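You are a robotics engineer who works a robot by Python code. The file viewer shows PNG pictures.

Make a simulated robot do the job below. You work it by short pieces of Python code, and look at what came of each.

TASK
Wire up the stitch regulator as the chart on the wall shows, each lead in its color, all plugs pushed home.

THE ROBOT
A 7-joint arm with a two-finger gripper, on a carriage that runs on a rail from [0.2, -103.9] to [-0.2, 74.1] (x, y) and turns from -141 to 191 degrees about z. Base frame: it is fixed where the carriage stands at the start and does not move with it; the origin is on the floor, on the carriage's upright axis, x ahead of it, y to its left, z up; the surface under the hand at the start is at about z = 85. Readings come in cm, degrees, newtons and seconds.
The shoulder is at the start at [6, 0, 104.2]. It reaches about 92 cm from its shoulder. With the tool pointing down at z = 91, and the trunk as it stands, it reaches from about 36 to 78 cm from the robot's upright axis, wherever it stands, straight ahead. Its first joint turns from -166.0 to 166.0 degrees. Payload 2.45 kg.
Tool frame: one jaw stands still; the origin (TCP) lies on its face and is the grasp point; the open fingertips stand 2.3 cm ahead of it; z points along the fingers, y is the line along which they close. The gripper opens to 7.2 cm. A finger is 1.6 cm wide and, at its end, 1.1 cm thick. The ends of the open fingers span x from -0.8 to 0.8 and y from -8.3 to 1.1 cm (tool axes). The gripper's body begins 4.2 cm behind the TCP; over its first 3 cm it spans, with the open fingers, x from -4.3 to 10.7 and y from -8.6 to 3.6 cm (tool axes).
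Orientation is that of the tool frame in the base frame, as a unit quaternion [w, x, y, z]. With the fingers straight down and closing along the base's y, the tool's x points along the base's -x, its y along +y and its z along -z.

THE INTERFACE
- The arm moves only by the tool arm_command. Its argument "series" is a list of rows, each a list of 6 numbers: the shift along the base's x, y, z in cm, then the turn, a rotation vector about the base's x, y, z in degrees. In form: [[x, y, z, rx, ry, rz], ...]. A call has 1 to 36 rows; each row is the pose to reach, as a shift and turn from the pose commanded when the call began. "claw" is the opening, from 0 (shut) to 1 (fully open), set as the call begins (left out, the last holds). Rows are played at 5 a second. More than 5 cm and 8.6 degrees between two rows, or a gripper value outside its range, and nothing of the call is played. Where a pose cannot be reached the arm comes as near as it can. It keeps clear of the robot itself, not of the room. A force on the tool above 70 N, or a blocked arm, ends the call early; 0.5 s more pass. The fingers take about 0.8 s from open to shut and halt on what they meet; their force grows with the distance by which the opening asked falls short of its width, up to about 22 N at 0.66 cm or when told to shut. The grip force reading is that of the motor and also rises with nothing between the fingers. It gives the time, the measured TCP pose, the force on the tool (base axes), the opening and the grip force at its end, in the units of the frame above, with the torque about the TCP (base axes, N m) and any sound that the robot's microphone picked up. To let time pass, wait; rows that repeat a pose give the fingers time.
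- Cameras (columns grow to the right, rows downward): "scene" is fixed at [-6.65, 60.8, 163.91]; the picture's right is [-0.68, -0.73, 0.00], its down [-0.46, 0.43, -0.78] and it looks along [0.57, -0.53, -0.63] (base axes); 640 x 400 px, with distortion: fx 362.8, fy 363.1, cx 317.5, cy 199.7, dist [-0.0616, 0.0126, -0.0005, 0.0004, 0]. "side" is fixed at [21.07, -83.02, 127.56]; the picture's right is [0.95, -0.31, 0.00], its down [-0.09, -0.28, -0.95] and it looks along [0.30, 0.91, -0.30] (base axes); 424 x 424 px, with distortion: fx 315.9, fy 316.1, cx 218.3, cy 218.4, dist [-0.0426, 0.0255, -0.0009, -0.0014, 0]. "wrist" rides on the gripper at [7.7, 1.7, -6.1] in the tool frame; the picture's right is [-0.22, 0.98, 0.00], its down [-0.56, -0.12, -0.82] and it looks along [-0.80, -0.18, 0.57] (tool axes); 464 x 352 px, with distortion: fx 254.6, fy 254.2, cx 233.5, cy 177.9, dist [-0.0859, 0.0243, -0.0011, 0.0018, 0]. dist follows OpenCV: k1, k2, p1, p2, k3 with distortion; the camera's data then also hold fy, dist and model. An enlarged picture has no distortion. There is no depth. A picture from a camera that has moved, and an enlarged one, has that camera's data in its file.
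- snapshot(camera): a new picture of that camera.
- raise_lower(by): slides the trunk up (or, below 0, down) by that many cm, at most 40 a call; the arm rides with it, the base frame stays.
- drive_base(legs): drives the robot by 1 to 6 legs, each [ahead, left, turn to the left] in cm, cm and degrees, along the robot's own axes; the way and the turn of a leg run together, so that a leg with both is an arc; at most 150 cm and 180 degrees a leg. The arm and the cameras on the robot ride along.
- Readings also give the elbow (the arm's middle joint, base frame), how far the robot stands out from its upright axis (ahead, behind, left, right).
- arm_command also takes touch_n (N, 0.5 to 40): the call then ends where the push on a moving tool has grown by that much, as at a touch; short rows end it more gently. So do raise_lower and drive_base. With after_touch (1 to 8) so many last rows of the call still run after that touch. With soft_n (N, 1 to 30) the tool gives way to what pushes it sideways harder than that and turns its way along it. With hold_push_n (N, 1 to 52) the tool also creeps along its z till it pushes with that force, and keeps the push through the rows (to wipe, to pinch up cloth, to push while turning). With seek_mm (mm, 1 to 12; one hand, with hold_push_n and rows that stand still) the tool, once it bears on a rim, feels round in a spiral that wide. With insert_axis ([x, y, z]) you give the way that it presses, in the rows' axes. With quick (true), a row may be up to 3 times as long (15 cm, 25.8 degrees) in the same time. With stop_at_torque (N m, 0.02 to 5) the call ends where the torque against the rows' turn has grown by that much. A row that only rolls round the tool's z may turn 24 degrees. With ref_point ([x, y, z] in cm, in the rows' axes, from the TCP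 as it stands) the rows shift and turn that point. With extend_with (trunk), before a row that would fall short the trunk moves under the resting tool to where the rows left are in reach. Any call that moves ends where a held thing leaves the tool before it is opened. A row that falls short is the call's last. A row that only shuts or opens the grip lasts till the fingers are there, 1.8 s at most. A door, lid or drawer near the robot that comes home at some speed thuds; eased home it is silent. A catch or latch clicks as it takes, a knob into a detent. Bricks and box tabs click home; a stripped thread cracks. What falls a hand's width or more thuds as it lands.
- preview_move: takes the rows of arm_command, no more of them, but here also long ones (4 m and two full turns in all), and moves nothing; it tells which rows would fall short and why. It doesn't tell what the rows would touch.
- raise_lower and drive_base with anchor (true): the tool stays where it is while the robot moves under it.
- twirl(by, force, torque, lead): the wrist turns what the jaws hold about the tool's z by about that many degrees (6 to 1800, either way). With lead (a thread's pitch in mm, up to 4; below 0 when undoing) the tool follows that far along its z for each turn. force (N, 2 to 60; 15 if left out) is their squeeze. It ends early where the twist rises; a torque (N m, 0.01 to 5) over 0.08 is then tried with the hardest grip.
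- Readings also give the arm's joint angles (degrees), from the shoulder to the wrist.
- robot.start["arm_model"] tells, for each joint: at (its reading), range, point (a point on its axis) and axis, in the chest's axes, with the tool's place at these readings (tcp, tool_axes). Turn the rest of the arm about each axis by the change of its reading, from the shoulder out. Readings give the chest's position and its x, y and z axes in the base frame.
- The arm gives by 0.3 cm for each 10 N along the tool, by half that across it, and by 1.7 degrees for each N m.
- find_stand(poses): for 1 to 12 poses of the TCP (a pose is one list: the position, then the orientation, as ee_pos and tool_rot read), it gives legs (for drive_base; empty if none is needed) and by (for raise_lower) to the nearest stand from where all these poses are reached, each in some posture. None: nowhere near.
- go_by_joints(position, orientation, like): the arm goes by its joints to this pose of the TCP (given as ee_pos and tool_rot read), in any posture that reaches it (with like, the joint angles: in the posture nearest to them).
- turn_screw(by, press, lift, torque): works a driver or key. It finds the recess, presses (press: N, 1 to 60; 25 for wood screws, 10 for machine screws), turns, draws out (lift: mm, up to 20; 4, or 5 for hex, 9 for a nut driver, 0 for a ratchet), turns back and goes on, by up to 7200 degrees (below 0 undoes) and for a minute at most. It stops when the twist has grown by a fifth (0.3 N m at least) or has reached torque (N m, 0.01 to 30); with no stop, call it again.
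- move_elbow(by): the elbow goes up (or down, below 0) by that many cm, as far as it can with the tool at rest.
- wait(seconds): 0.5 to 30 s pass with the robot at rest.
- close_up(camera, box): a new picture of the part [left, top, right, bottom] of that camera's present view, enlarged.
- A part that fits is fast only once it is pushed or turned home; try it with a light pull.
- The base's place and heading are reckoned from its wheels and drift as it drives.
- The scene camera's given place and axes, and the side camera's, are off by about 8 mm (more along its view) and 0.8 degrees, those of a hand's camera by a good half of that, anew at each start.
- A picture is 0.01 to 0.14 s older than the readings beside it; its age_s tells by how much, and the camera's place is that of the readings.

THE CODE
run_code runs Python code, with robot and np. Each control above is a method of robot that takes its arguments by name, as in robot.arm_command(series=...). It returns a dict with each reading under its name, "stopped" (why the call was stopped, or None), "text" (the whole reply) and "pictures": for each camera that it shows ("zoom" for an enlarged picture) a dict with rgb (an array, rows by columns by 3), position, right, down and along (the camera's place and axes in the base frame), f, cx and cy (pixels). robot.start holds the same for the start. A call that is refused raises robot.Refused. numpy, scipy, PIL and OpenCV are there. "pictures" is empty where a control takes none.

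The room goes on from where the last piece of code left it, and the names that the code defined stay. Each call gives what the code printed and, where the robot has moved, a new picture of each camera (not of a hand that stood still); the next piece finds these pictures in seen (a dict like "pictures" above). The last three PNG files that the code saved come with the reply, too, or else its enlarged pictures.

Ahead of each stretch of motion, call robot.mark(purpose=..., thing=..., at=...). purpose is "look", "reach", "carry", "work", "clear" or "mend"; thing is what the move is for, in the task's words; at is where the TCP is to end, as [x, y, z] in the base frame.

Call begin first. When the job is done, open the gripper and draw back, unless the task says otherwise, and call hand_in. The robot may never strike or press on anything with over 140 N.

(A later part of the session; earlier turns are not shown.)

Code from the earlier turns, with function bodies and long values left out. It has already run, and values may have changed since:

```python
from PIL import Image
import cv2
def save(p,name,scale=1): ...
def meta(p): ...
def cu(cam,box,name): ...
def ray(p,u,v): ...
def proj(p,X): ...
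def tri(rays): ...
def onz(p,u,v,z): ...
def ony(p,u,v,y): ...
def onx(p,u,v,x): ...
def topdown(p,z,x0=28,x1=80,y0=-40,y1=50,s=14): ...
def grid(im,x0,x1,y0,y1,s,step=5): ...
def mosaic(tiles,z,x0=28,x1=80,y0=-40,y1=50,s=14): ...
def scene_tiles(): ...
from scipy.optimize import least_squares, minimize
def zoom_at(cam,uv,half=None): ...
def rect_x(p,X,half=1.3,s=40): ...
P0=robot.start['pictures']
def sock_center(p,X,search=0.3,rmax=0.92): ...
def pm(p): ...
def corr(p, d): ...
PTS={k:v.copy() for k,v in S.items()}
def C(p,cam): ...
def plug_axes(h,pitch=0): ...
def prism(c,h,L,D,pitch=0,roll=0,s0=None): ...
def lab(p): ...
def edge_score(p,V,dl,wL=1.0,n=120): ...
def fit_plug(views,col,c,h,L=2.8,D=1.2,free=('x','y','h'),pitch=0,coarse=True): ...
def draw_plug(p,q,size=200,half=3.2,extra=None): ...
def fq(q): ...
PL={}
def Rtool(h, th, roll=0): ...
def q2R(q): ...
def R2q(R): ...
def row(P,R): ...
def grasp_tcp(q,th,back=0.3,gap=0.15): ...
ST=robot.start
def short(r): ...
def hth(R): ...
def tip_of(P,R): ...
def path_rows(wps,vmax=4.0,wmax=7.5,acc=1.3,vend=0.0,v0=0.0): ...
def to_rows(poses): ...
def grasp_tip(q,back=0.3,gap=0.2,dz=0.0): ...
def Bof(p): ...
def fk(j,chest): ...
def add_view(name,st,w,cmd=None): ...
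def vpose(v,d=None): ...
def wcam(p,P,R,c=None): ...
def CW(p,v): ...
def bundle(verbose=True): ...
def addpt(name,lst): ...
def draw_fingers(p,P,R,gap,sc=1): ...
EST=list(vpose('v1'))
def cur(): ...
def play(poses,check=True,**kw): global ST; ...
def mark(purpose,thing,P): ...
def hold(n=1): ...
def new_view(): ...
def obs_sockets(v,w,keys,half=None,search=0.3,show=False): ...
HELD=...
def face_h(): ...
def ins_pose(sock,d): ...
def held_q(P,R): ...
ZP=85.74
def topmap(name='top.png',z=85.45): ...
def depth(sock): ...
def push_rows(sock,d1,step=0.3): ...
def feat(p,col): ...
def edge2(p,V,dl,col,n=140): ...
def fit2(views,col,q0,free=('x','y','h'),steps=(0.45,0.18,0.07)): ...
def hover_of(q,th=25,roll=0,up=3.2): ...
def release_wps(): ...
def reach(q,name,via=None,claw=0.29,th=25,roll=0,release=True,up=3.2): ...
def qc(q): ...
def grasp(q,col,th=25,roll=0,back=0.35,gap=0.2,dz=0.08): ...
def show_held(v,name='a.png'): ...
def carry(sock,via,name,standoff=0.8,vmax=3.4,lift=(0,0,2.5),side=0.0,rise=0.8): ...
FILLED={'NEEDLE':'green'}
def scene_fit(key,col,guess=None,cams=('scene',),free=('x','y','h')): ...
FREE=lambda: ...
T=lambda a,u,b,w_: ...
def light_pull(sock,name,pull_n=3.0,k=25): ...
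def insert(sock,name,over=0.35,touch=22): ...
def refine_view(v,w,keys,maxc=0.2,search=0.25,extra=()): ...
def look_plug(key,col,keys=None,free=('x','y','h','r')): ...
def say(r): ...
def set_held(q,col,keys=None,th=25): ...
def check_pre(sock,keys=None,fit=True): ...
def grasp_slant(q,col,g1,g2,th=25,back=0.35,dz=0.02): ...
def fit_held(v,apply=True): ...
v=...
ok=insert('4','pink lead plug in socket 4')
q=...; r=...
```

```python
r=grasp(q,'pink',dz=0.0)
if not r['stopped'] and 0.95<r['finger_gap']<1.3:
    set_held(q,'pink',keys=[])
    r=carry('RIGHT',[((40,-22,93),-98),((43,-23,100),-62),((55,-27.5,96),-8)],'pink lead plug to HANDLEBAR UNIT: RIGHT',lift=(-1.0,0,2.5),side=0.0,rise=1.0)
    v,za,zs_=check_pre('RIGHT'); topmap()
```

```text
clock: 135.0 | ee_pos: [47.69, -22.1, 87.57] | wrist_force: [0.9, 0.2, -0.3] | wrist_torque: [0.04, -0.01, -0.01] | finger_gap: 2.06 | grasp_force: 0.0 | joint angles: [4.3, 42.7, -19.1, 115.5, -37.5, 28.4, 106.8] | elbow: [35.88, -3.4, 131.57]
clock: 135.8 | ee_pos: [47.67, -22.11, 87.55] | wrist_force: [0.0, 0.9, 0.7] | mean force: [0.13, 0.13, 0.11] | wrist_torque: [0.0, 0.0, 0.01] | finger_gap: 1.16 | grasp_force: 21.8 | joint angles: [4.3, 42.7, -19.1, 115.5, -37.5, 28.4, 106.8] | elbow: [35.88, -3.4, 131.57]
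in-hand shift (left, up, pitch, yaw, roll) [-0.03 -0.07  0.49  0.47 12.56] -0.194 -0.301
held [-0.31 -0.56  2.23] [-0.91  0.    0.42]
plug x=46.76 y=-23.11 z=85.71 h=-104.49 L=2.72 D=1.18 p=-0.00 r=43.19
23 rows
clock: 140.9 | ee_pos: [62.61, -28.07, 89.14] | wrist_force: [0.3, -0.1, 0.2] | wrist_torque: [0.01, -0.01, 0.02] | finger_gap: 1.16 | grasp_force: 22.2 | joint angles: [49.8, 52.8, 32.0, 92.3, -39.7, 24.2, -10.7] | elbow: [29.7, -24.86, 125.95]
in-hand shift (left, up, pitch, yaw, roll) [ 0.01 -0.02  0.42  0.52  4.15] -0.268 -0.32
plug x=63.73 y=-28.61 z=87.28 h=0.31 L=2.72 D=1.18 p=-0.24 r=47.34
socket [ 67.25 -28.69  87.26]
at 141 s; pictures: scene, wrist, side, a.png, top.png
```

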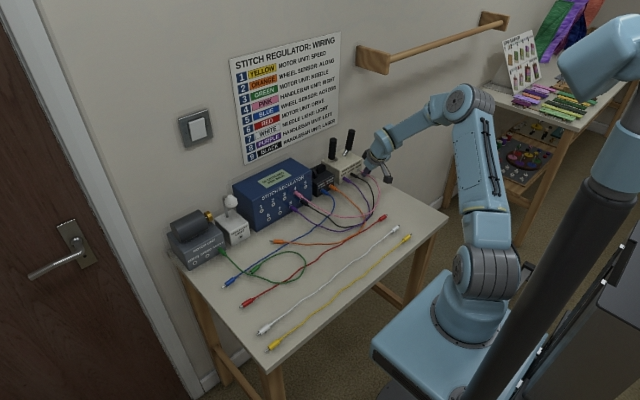

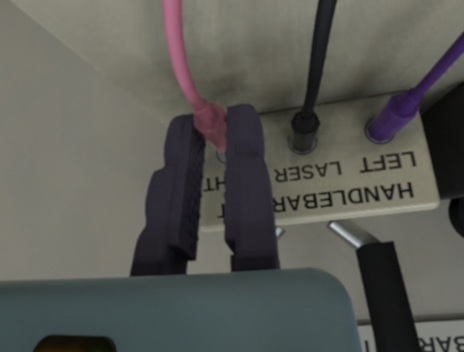

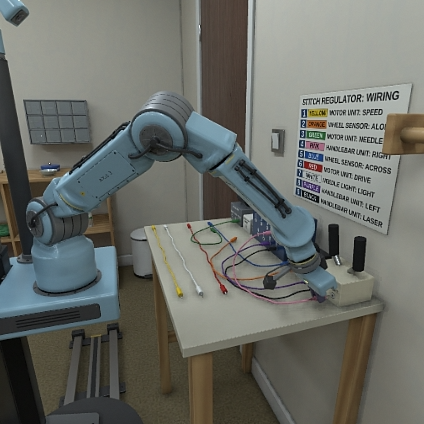

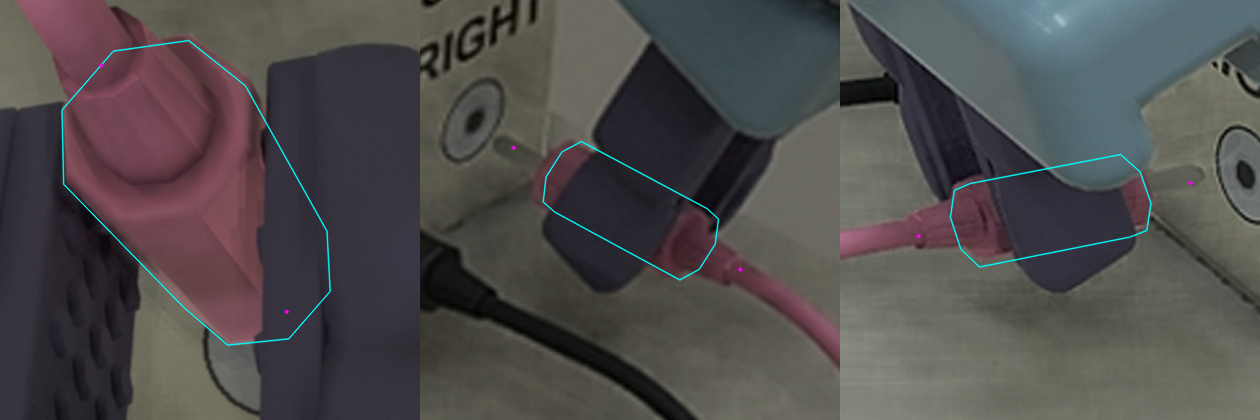

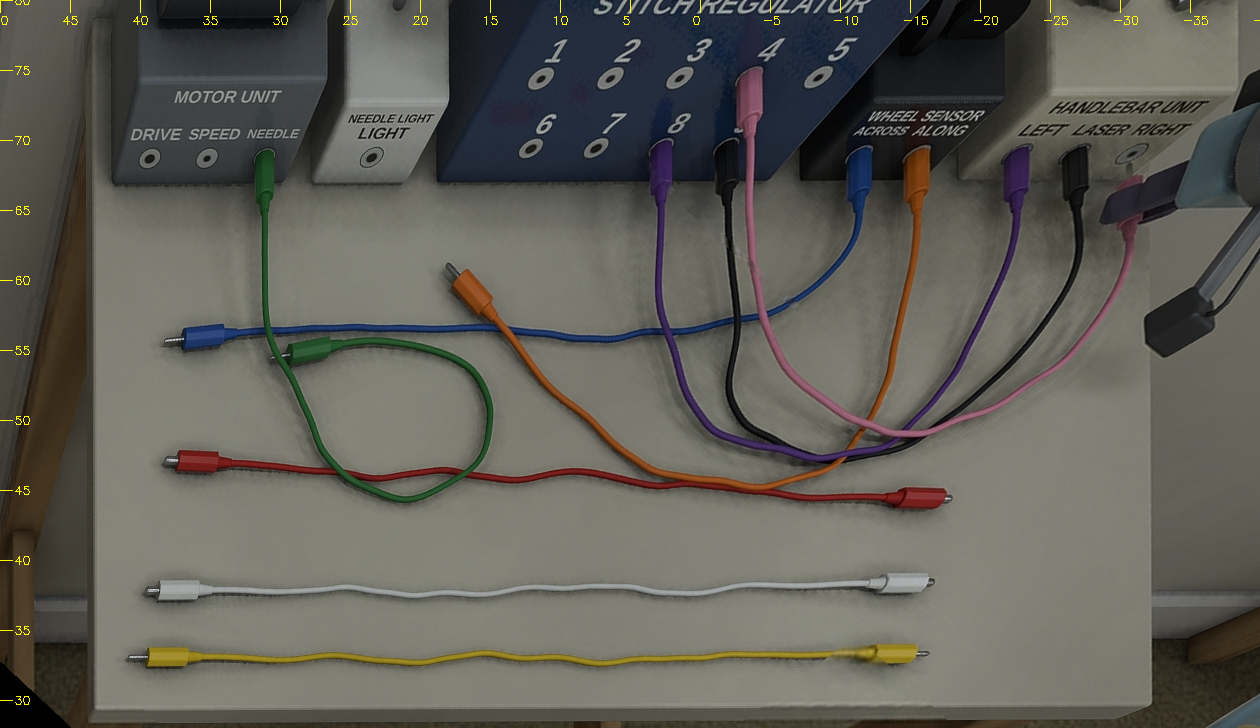

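```python
def crop_uv(p,qq,uv,size=420,half=3.5):
    cc=qc(qq); uv0=proj(p,cc); hp=half*p['f']/np.linalg.norm(cc-p['position']); s=size/(2*hp); return uv0+(np.array(uv)-size/2)/s
qq=held_q(*vpose(v)); a=plug_axes(qq['h'],qq['p'])[0]
X,e=tri([ray(zs_[0],*crop_uv(zs_[0],qq,(81,144))),ray(zs_[1],*crop_uv(zs_[1],qq,(355,175)))])
print(X,e,'model',qc(qq)+a*(1.36+1.25))
qf=fit2(zs_,'pink',qq,free=('x','y','z'),steps=(0.15,0.07)); print(fq(qf),'\n',fq(qq))
for p in zs_:
    u,c_=sock_center(p,PTS['RIGHT']); print(u-proj(p,PTS['RIGHT']),c_)
```

```text
[ 66.46 -28.48  87.3 ] [0.0, 0.0] model [ 66.34 -28.59  87.26]
L=2.72 D=1.19 p=-0.24 r=0.00 z=87.34 x=63.79 y=-28.49 h=0.31 score=0.17 
 x=63.73 y=-28.61 z=87.28 h=0.31 L=2.72 D=1.18 p=-0.24 r=0.00
[-0.17 -0.29] 0.04771094396710396
[ 0.11 -0.37] 0.08787009865045547
at 141 s; pictures: none, as the robot has not moved
```

```python
EST[0]=EST[0]+np.array([0.08,0.11,0.05])
ok=insert('RIGHT','pink lead plug in HANDLEBAR UNIT: RIGHT')
if ok and ST['mean force'][0]>1:
    q=scene_fit('whiteR','white',cams=('scene','side'))
    r=reach(PL['whiteR'],'white lead plug',via=[((55,-23,96),(-20,25,0)),((43,-13,95),(-72,25,0))])
    q=look_plug('whiteR','white')
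```

```text
clock: 143.0 | ee_pos: [64.62, -28.27, 89.11] | wrist_force: [-8.1, 4.1, 0.5] | mean force: [-9.41, 3.18, 0.3] | wrist_torque: [0.04, 0.18, 0.02] | finger_gap: 1.16 | grasp_force: 22.0 | joint angles: [48.3, 55.1, 32.5, 86.9, -39.8, 28.4, -13.1] | elbow: [30.97, -24.85, 124.69] | heard: snap
clock: 143.9 | ee_pos: [64.61, -28.26, 89.09] | wrist_force: [0.3, -0.4, -2.0] | mean force: [-0.47, -0.03, -0.51] | wrist_torque: [0.0, 0.02, -0.02] | finger_gap: 1.16 | grasp_force: 21.5 | joint angles: [48.2, 54.8, 32.3, 87.5, -39.7, 27.4, -12.5] | elbow: [31.0, -24.55, 124.7]
at 144 s; pictures: scene, wrist, side
```

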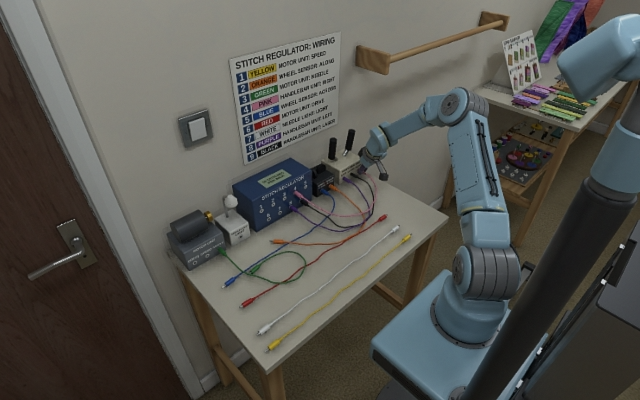

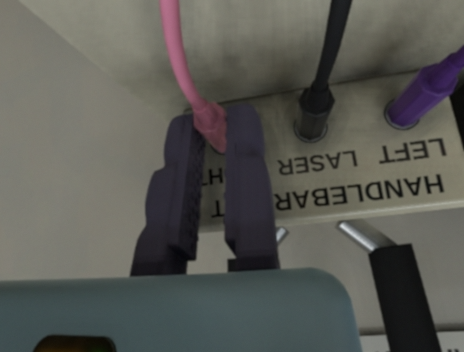

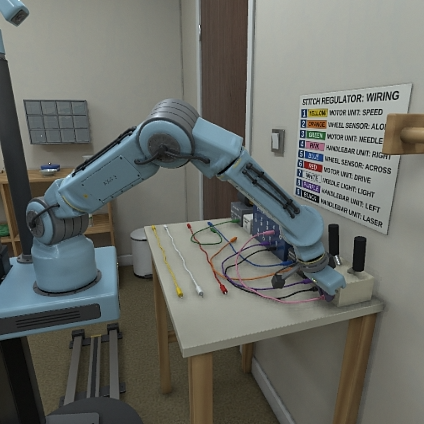

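```python
def light_pull(sock,name,pull_n=3.5,k=24):
    for i in range(2):
        P,R=cur(); n=plug_axes(face_h())[0]; F=ST.get('mean force',ST['wrist_force']); d=(-F[0]+pull_n)/k
        mark('work','light pull on '+name,P-n*d)
        r=play([(P-n*x,R) for x in (d*0.7,d,d,d)],check=False); say(r)
        if r['mean force'][0]>1: break
    FILLED[sock]=HELD['col']
light_pull('RIGHT','pink lead plug in HANDLEBAR UNIT: RIGHT',pull_n=3)
if ST['mean force'][0]>1:
    q=scene_fit('whiteR','white',cams=('scene','side'))
    r=reach(PL['whiteR'],'white lead plug',via=[((55,-23,96),(-20,25,0)),((43,-13,95),(-72,25,0))])
    q=look_plug('whiteR','white')
```

```text
clock: 144.8 | ee_pos: [64.68, -28.23, 89.1] | wrist_force: [6.3, -1.1, 0.0] | mean force: [7.11, -0.52, -1.25] | wrist_torque: [0.01, -0.07, 0.05] | finger_gap: 1.16 | grasp_force: 21.7 | joint angles: [48.2, 54.6, 31.9, 88.2, -39.6, 25.8, -11.5] | elbow: [30.74, -24.5, 124.98]
whiteR L=2.72 D=1.19 p=0.00 r=0.00 z=85.74 x=38.22 y=-14.06 h=-89.26 score=0.40
20 rows
clock: 149.9 | ee_pos: [38.69, -11.61, 90.66] | wrist_force: [0.3, -0.1, 0.1] | wrist_torque: [0.0, -0.01, -0.02] | finger_gap: 2.06 | grasp_force: 0.0 | joint angles: [-27.3, 35.2, -41.9, 140.2, -17.5, 9.6, 93.7] | elbow: [30.15, 9.29, 135.78]
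fixed L=2.72 D=1.19 p=0.00 r=0.00 z=85.74 x=38.22 y=-14.06 h=-89.26 score=0.40
wrist L=2.72 D=1.19 p=0.00 r=22.43 z=85.74 x=38.33 y=-13.89 h=-89.73 score=0.36
view v29 [] [-0.06 -0.03  0.06 -0.01  0.01 -0.  ] res 0.7
at 150 s; pictures: scene, wrist, side, b.png, a.png
```

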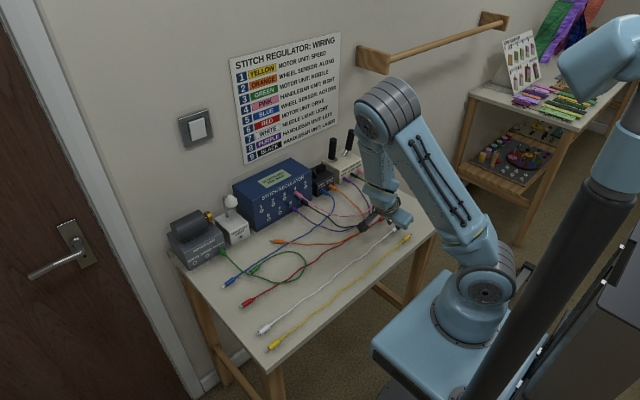

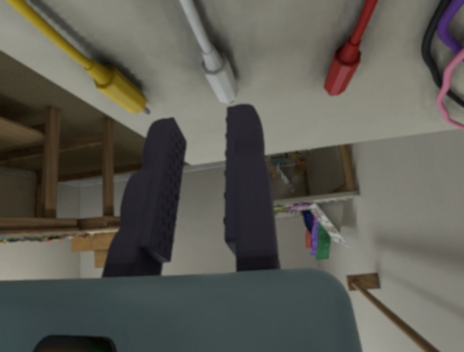

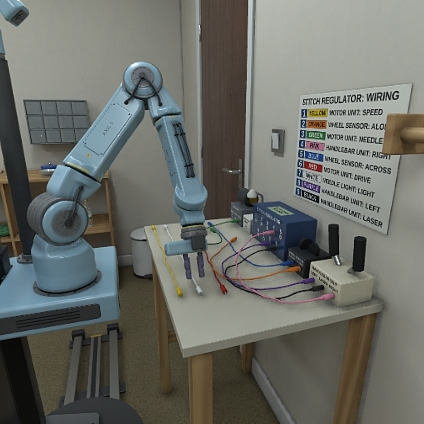

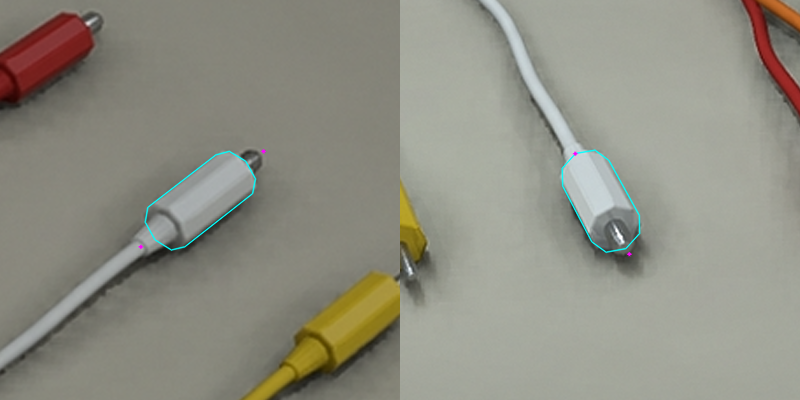

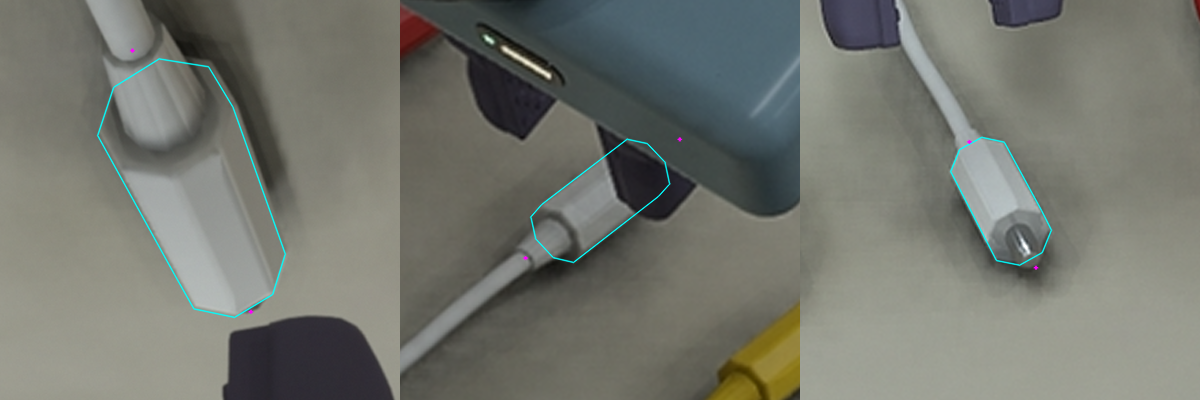

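```python
r=grasp(q,'white',dz=0.0)
if not r['stopped'] and 0.95<r['finger_gap']<1.3:
    set_held(q,'white',keys=[])
    r=carry('7',[((44,-6,95),-50),((53,7,94.5),-6)],'white lead plug to regulator socket 7',lift=(0.3,0.2,2.5),side=0.0,rise=1.0)
    v,za,zs_=check_pre('7'); topmap()
```

```text
clock: 152.0 | ee_pos: [39.12, -12.73, 87.43] | wrist_force: [0.3, 0.2, -1.2] | wrist_torque: [-0.03, -0.01, 0.0] | finger_gap: 2.06 | grasp_force: 0.0 | joint angles: [-22.8, 40.8, -38.7, 139.3, -14.9, 3.5, 94.9] | elbow: [33.61, 8.9, 132.68]
clock: 152.7 | ee_pos: [39.13, -12.73, 87.43] | wrist_force: [0.3, -0.3, 0.9] | mean force: [-0.18, 0.29, 0.47] | wrist_torque: [0.0, -0.01, -0.01] | finger_gap: 1.17 | grasp_force: 21.8 | joint angles: [-22.8, 40.8, -38.7, 139.3, -14.9, 3.5, 94.8] | elbow: [33.61, 8.9, 132.68]
in-hand shift (left, up, pitch, yaw, roll) [-0.03 -0.03  0.39 -0.08  4.09] -0.142 -0.161
held [-0.43 -0.56  2.15] [-0.91  0.    0.42]
plug x=38.57 y=-14.06 z=85.74 h=-89.34 L=2.72 D=1.18 p=0.00 r=26.52
20 rows
clock: 157.0 | ee_pos: [62.81, 9.52, 89.57] | wrist_force: [0.0, 0.3, -0.4] | wrist_torque: [0.0, 0.01, 0.0] | finger_gap: 1.17 | grasp_force: 21.7 | joint angles: [-10.6, 41.9, 0.4, 107.1, -39.3, 8.9, 44.4] | elbow: [35.37, 5.4, 131.65]
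view v31 ['1', '2', '6'] [-0.01 -0.02 -0.03  0.    0.    0.  ] res 0.2
in-hand shift (left, up, pitch, yaw, roll) [ 0.03 -0.01  2.38 -1.04 -7.06] -0.098 -0.178
plug x=64.00 y=9.04 z=87.79 h=0.07 L=2.72 D=1.18 p=2.40 r=19.45
socket [67.08  9.1  87.88]
at 157 s; pictures: scene, wrist, side, a.png, top.png
```

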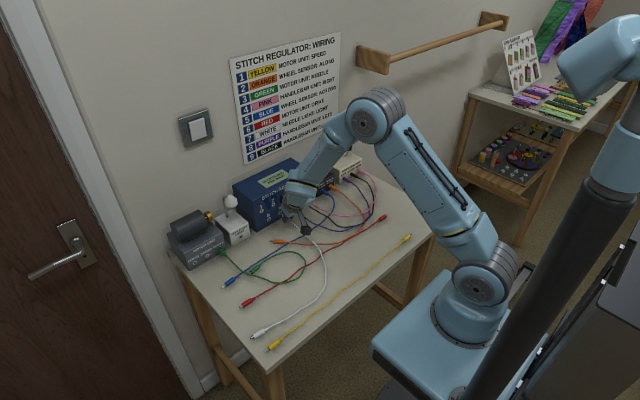

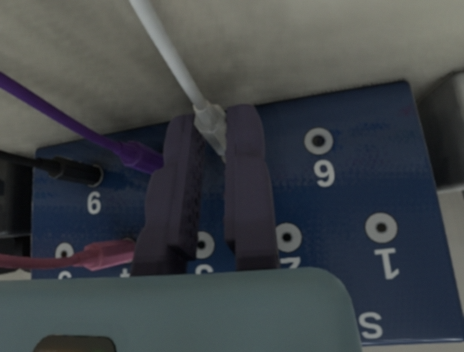

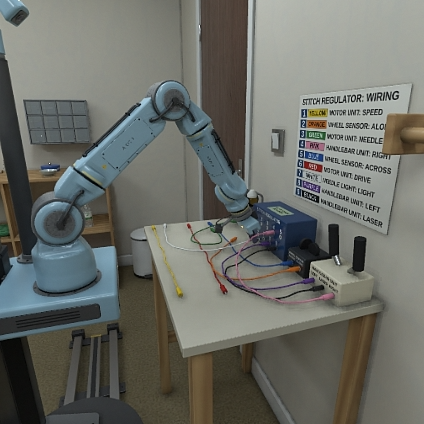

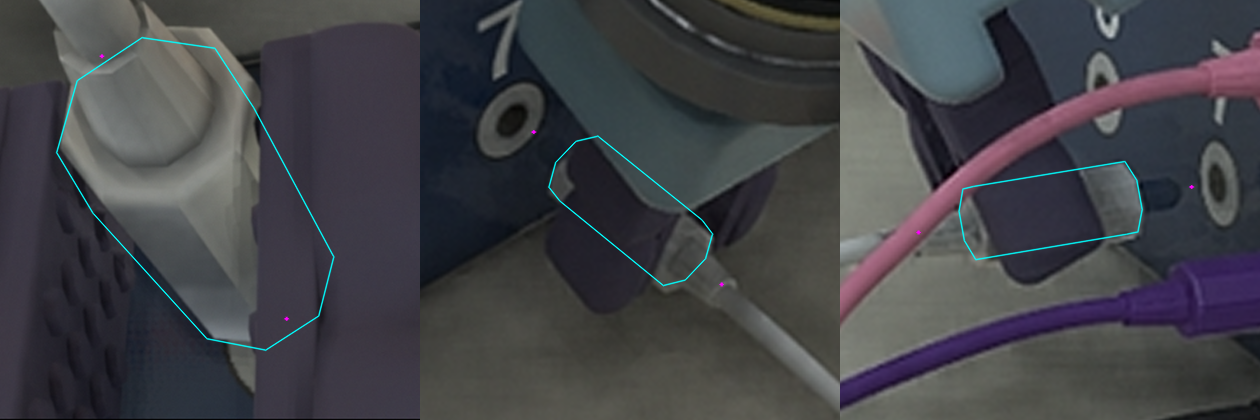

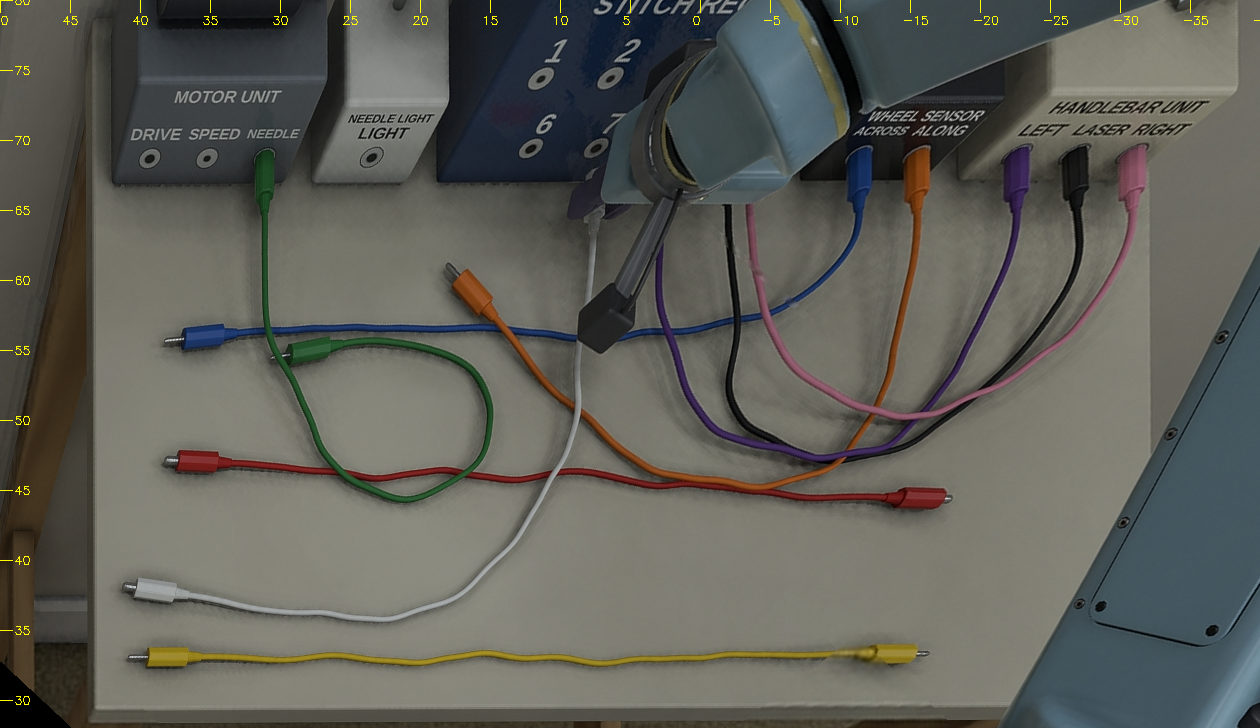

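```python
A25=np.array([-np.cos(np.radians(25)),0,np.sin(np.radians(25))])
HELD['a']=A25.copy(); HELD['c']=HELD['c']+cur()[1].T@np.array([0,0,-0.03])
ok=insert('7','white lead plug in socket 7')
q=scene_fit('orangeL','orange',(59.3,16.3,52)); topmap()
```

```text
clock: 159.0 | ee_pos: [64.4, 9.53, 89.64] | wrist_force: [-9.7, -0.5, -1.7] | mean force: [-9.8, -0.63, -1.25] | wrist_torque: [-0.01, 0.26, -0.04] | finger_gap: 1.17 | grasp_force: 21.8 | joint angles: [-7.6, 43.6, 4.6, 102.6, -41.7, 14.6, 42.1] | elbow: [36.35, 4.63, 130.71] | heard: snap
clock: 159.9 | ee_pos: [64.39, 9.52, 89.62] | wrist_force: [1.6, -2.2, -5.0] | mean force: [2.18, -1.04, -4.68] | wrist_torque: [-0.01, 0.09, -0.05] | finger_gap: 1.17 | grasp_force: 21.9 | joint angles: [-8.1, 43.3, 3.9, 103.1, -41.7, 13.6, 42.7] | elbow: [36.38, 4.72, 131.03]
orangeL L=2.72 D=1.19 p=0.00 r=0.00 z=85.74 x=58.97 y=16.44 h=41.44 score=0.45
at 160 s; pictures: scene, wrist, side, b.png, top.png
```

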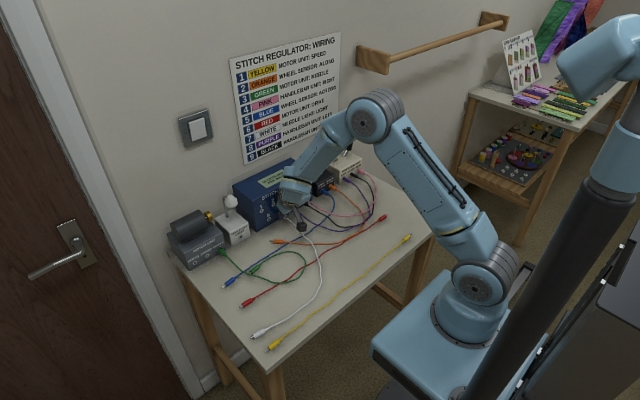

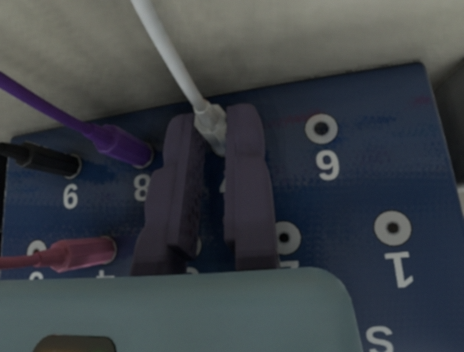

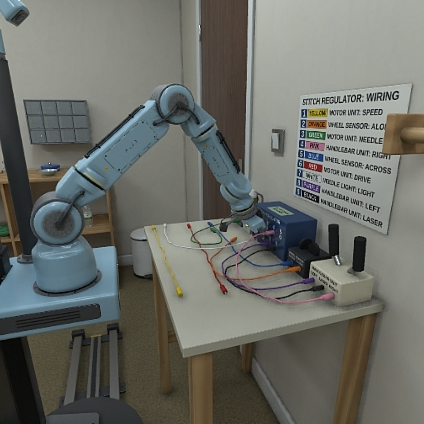

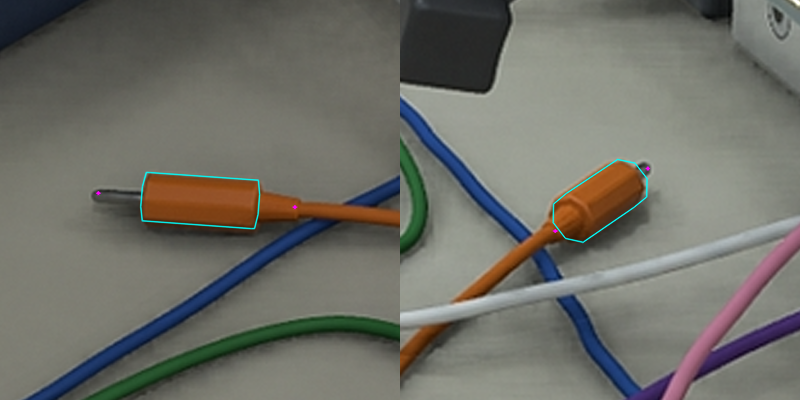

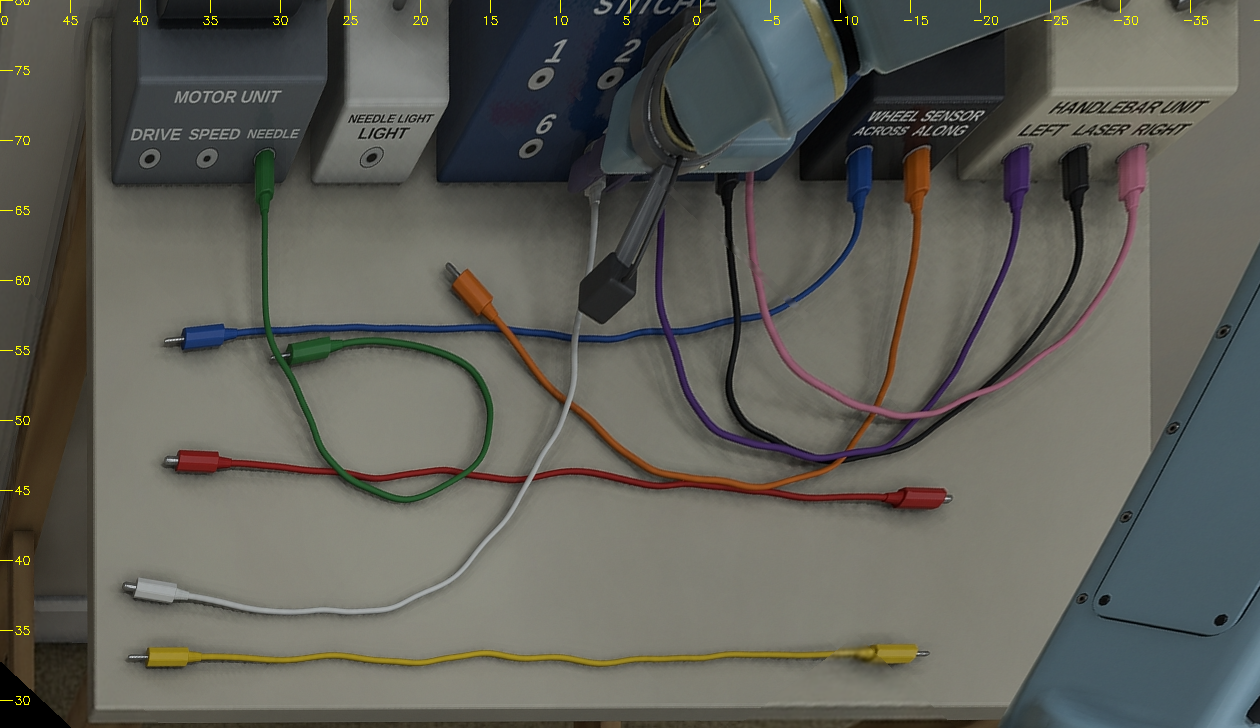

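```python
def reach2(q,name,wps,claw=0.29,th=25,up=3.2,back=0.35,gap=0.2):
    g=grasp_tip(q,back=back,gap=gap,dz=0.02); o=(q['h'],th,0); hv=g-Rtool(*o)[:,2]*up
    poses=hold(1)+path_rows(wps+[(hv,o)]); print(len(poses),'rows')
    mark('reach',name,poses[-1][0]); r=play(poses,claw=claw); say(r); return r
r=reach2(PL['orangeL'],'orange lead plug',release_wps()+[((59.5,13,91.5),(22,25,0))],claw=0.27,back=0.15,gap=0.15)
q=look_plug('orangeL','orange')
```

```text
12 rows
clock: 163.4 | ee_pos: [56.71, 15.4, 90.66] | wrist_force: [-0.4, -0.5, -0.2] | wrist_torque: [0.01, 0.0, 0.02] | finger_gap: 1.95 | grasp_force: 0.1 | joint angles: [8.7, 41.0, 29.3, 114.9, -50.7, 9.5, 13.2] | elbow: [35.07, -2.64, 132.38]
fixed L=2.72 D=1.19 p=0.00 r=0.00 z=85.74 x=58.97 y=16.44 h=41.44 score=0.45
wrist L=2.72 D=1.19 p=0.00 r=64.76 z=85.74 x=58.61 y=16.19 h=41.44 score=0.86
view v32 ['DRIVE', 'SPEED', '2', '6'] [ 0.07  0.16  0.11  0.08 -0.01  0.11] res 1.6
at 163 s; pictures: scene, wrist, side, a.png
```

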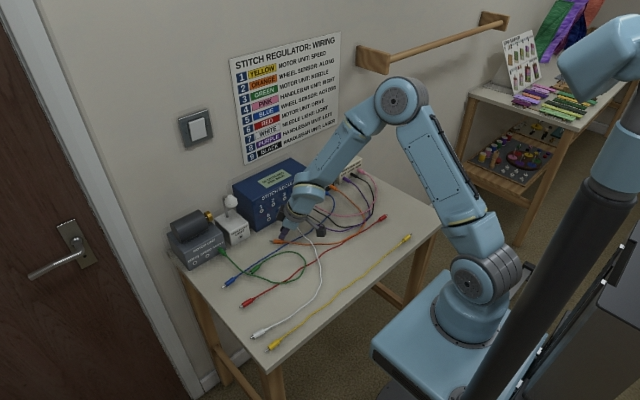

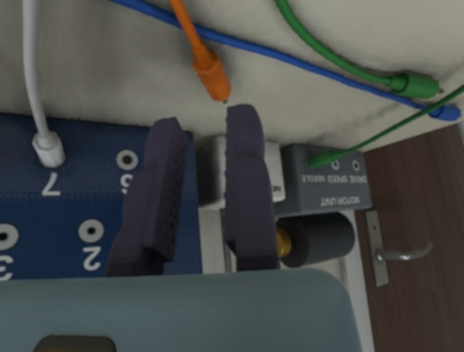

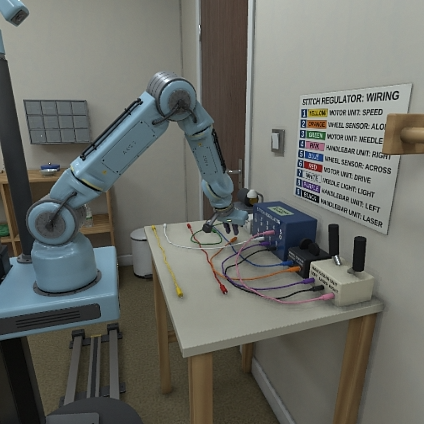

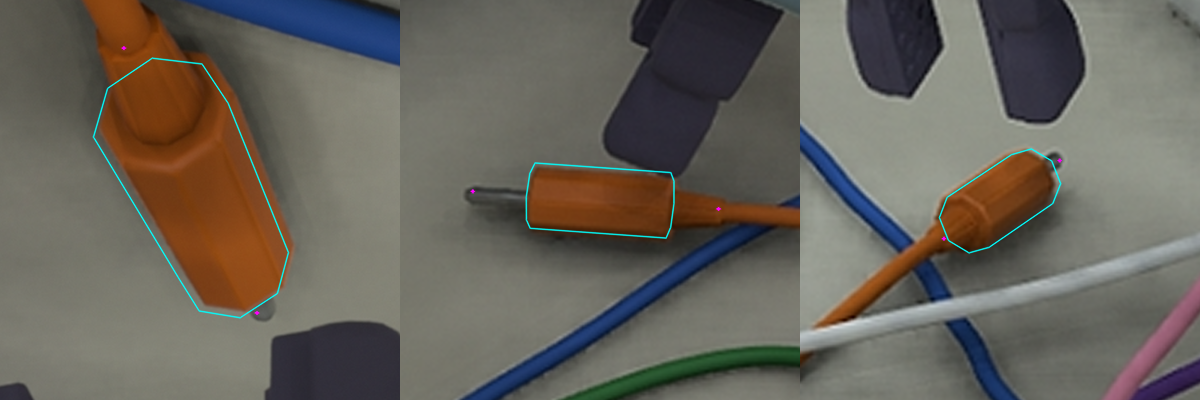

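```python
def look3(key,col,use=(0,1),free=('x','y','z','h','p','r')):
    v,w=new_view(); refine_view(v,w,FREE()); q0=PL[key]
    zw_=CW(zoom_at('wrist',proj(CW(w,v),qc(q0)),62),v)
    zs_=[C(zoom_at(cm,proj(C(P0[cm],cm),qc(q0))),cm) for cm in ('scene','side')]
    q=fit2([zw_]+[zs_[i] for i in use],col,q0,free=free,steps=(0.2,0.1,0.06)); print(fq(q))
    Image.fromarray(np.hstack([draw_plug(p,q,400,s) for p,s in zip([zw_]+zs_,(2.2,4,4))])).save('a.png'); return q
PL['orangeL']['r']=20
q=look3('orangeL','orange')
```

```text
view v33 ['DRIVE', 'SPEED', '2', '6'] [ 0.02  0.11  0.06  0.08 -0.02  0.04] res 0.5
L=2.72 D=1.19 p=0.75 r=17.91 z=85.73 x=58.84 y=16.47 h=41.52 score=0.67
at 163 s; pictures: a.png
```

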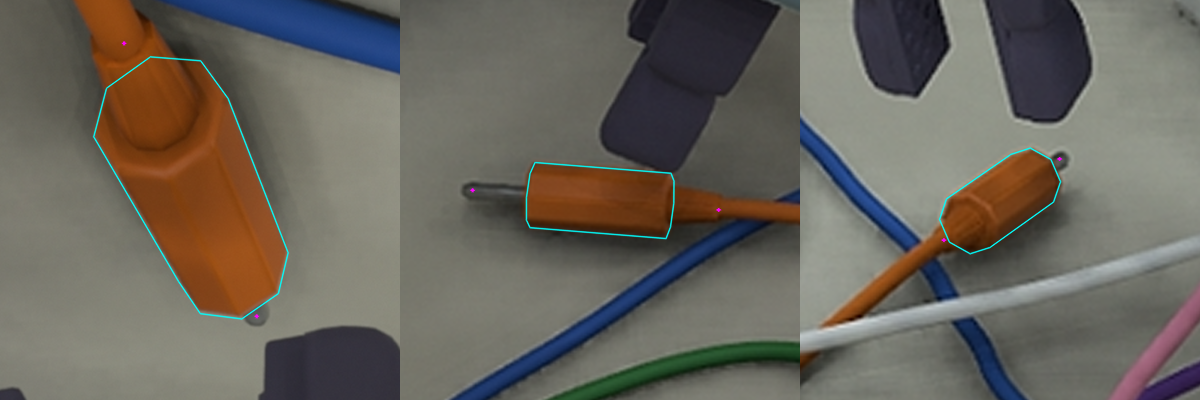

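```python
def fit_held(v,apply=True):
    P,R=vpose(v); qq=held_q(P,R); qq['r']=HELD.get('r',0); col=HELD['col']
    za=CW(zoom_at('wrist',(210,130),50),v); a,l,u=plug_axes(qq['h'],qq['p'])
    def f(x):
        c=qc(qq)+l*x[0]+u*x[1]; V=prism(c,qq['h']+x[3],2.72,1.15,qq['p']+x[2],qq['r']+x[4])
        return -edge2(za,V,7,col)+0.002*((x[0]/.06)**2+(x[1]/.12)**2+(x[2]/1.5)**2+(x[3]/0.7)**2+(x[4]/15)**2)
    s=minimize(f,np.zeros(5),method='Nelder-Mead',options=dict(xatol=0.005,fatol=1e-5,initial_simplex=np.vstack([np.zeros(5),np.diag([.05,.08,2,1,10])])))
    print('in-hand shift (left, up, pitch, yaw, roll)',s.x,round(f(np.zeros(5)),3),round(s.fun,3))
    if apply and s.fun<-0.25:
        HELD['c']=HELD['c']+R.T@(l*s.x[0]*0.3+u*(s.x[1]+0.03)*0.7); HELD['r']=qq['r']+s.x[4]
q['z']=ZP; q['p']=0
r=grasp(q,'orange',dz=0.0,back=0.1,gap=0.14)
if not r['stopped'] and 0.95<r['finger_gap']<1.3:
    set_held(q,'orange')
    r=carry('2',[((58.3,14,92),15)],'orange lead plug to regulator socket 2',lift=(-0.3,-0.2,2.5),side=0.3,rise=0.2)
    v,za,zs_=check_pre('2'); topmap()
```

```text
clock: 165.5 | ee_pos: [57.66, 16.28, 87.48] | wrist_force: [-0.2, 0.2, 0.3] | wrist_torque: [-0.01, 0.0, 0.03] | finger_gap: 1.95 | grasp_force: 0.2 | joint angles: [2.7, 44.2, 22.4, 113.1, -50.1, 4.7, 16.5] | elbow: [36.95, 0.11, 130.51]
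clock: 166.5 | ee_pos: [57.65, 16.28, 87.49] | wrist_force: [0.0, 0.8, 0.4] | mean force: [0.39, -0.15, 0.05] | wrist_torque: [-0.01, 0.01, 0.0] | finger_gap: 1.15 | grasp_force: 21.7 | joint angles: [2.7, 44.2, 22.3, 113.1, -50.1, 4.6, 16.6] | elbow: [36.95, 0.11, 130.51]
view v34 ['DRIVE', '6'] [-0.05  0.06  0.01  0.07 -0.    0.05] res 0.3
in-hand shift (left, up, pitch, yaw, roll) [-0.01 -0.04  0.67 -0.65 11.11] -0.412 -0.528
held [-0.16 -0.55  2.07] [-0.9   0.    0.43]
plug x=58.68 y=16.65 z=85.73 h=41.21 L=2.72 D=1.18 p=0.00 r=29.02
11 rows
clock: 169.2 | ee_pos: [62.63, 11.79, 94.4] | wrist_force: [-0.2, -0.8, -0.4] | wrist_torque: [0.0, -0.02, 0.02] | finger_gap: 1.15 | grasp_force: 21.4 | joint angles: [-9.0, 37.2, 6.0, 105.4, -38.8, 17.8, 39.7] | elbow: [33.43, 4.65, 134.05]
view v35 ['1', '5', '6'] [ 0.07 -0.04 -0.01  0.1  -0.   -0.01] res 0.8
in-hand shift (left, up, pitch, yaw, roll) [ 0.   -0.04  0.48  0.5   0.7 ] -0.405 -0.499
plug x=63.65 y=11.26 z=92.58 h=0.30 L=2.72 D=1.18 p=-0.14 r=29.72
socket [67.07 11.36 92.58]
at 169 s; pictures: scene, wrist, side, a.png, top.png
```

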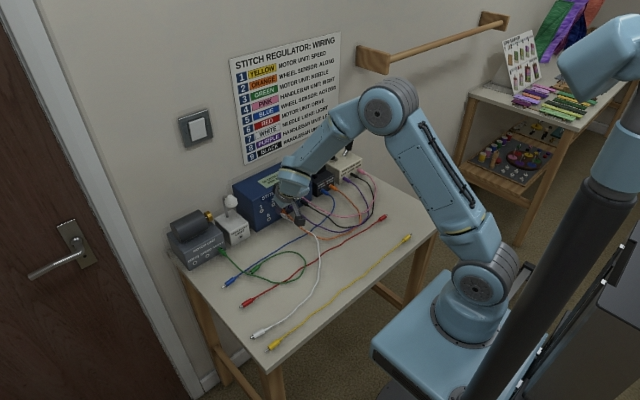

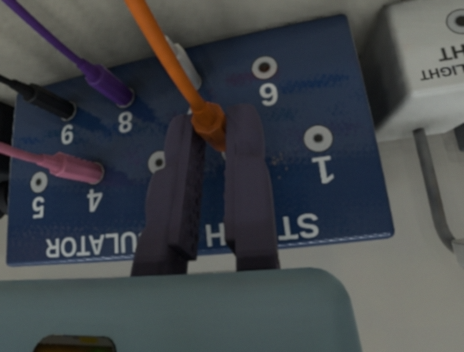

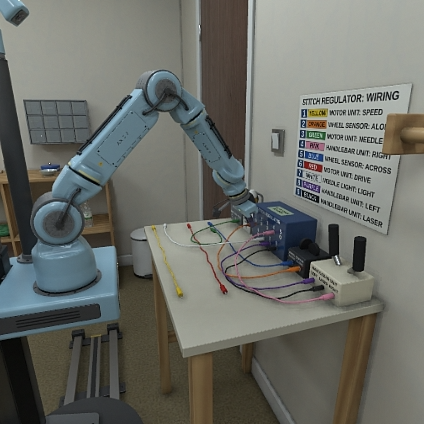

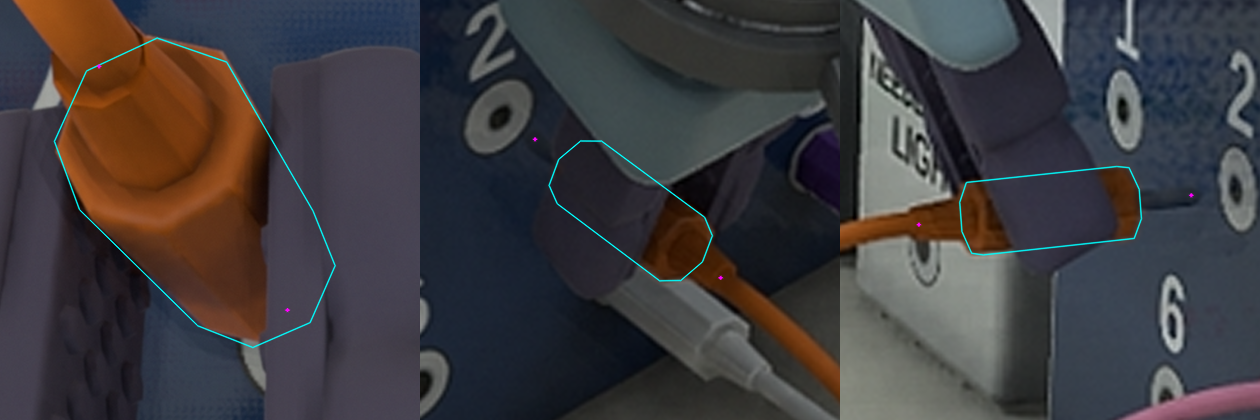

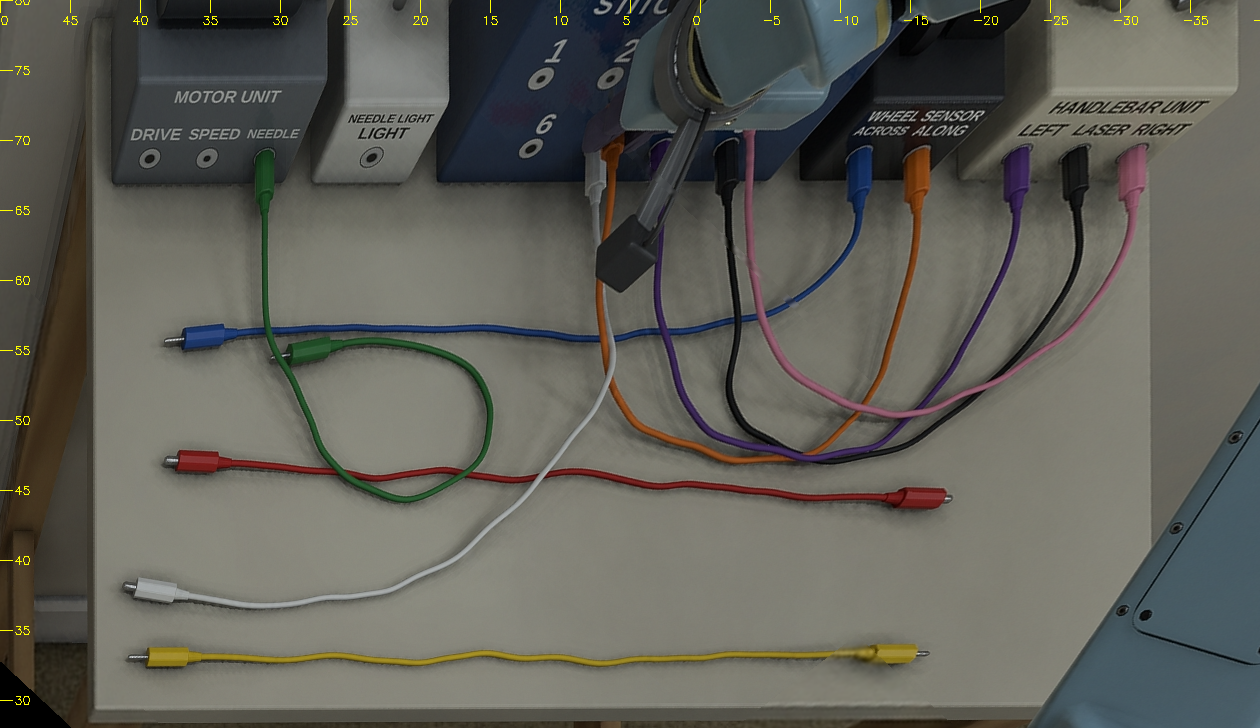

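```python
ok=insert('2','orange lead plug in socket 2')
q=scene_fit('greenL','green',(54.9,28,97),cams=('scene','side'))
zc=C(zoom_at('scene',proj(C(P0['scene'],'scene'),qc(q))),'scene'); zd=C(zoom_at('side',proj(C(P0['side'],'side'),qc(q))),'side')
def rect_local(p,c,z,half=7,s=50):
    im=mosaic([p],z,c[0]-half,c[0]+half,c[1]-half,c[1]+half,s); return grid(im,c[0]-half,c[0]+half,c[1]-half,c[1]+half,s,1)
Image.fromarray(np.hstack([rect_local(zc,(55,28),85.33,6),cv2.resize(zd['rgb'],(600,600))])).save('c.png')
```

```text
clock: 171.3 | ee_pos: [64.66, 11.7, 94.35] | wrist_force: [-7.8, -2.2, 0.1] | mean force: [-8.64, -2.57, 1.09] | wrist_torque: [-0.04, 0.13, -0.14] | finger_gap: 1.15 | grasp_force: 21.9 | joint angles: [-8.2, 39.6, 7.2, 100.5, -38.8, 22.0, 36.7] | elbow: [34.31, 4.56, 132.83] | heard: snap
clock: 172.2 | ee_pos: [64.65, 11.69, 94.34] | wrist_force: [2.1, -2.1, -2.8] | mean force: [1.3, -1.99, -2.81] | wrist_torque: [0.0, 0.03, -0.04] | finger_gap: 1.15 | grasp_force: 22.0 | joint angles: [-8.3, 39.3, 6.9, 100.9, -38.8, 21.1, 37.1] | elbow: [34.39, 4.51, 133.04]
greenL L=2.72 D=1.19 p=0.00 r=0.00 z=85.74 x=54.73 y=28.16 h=101.48 score=0.53
at 172 s; pictures: scene, wrist, side, b.png, c.png
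```

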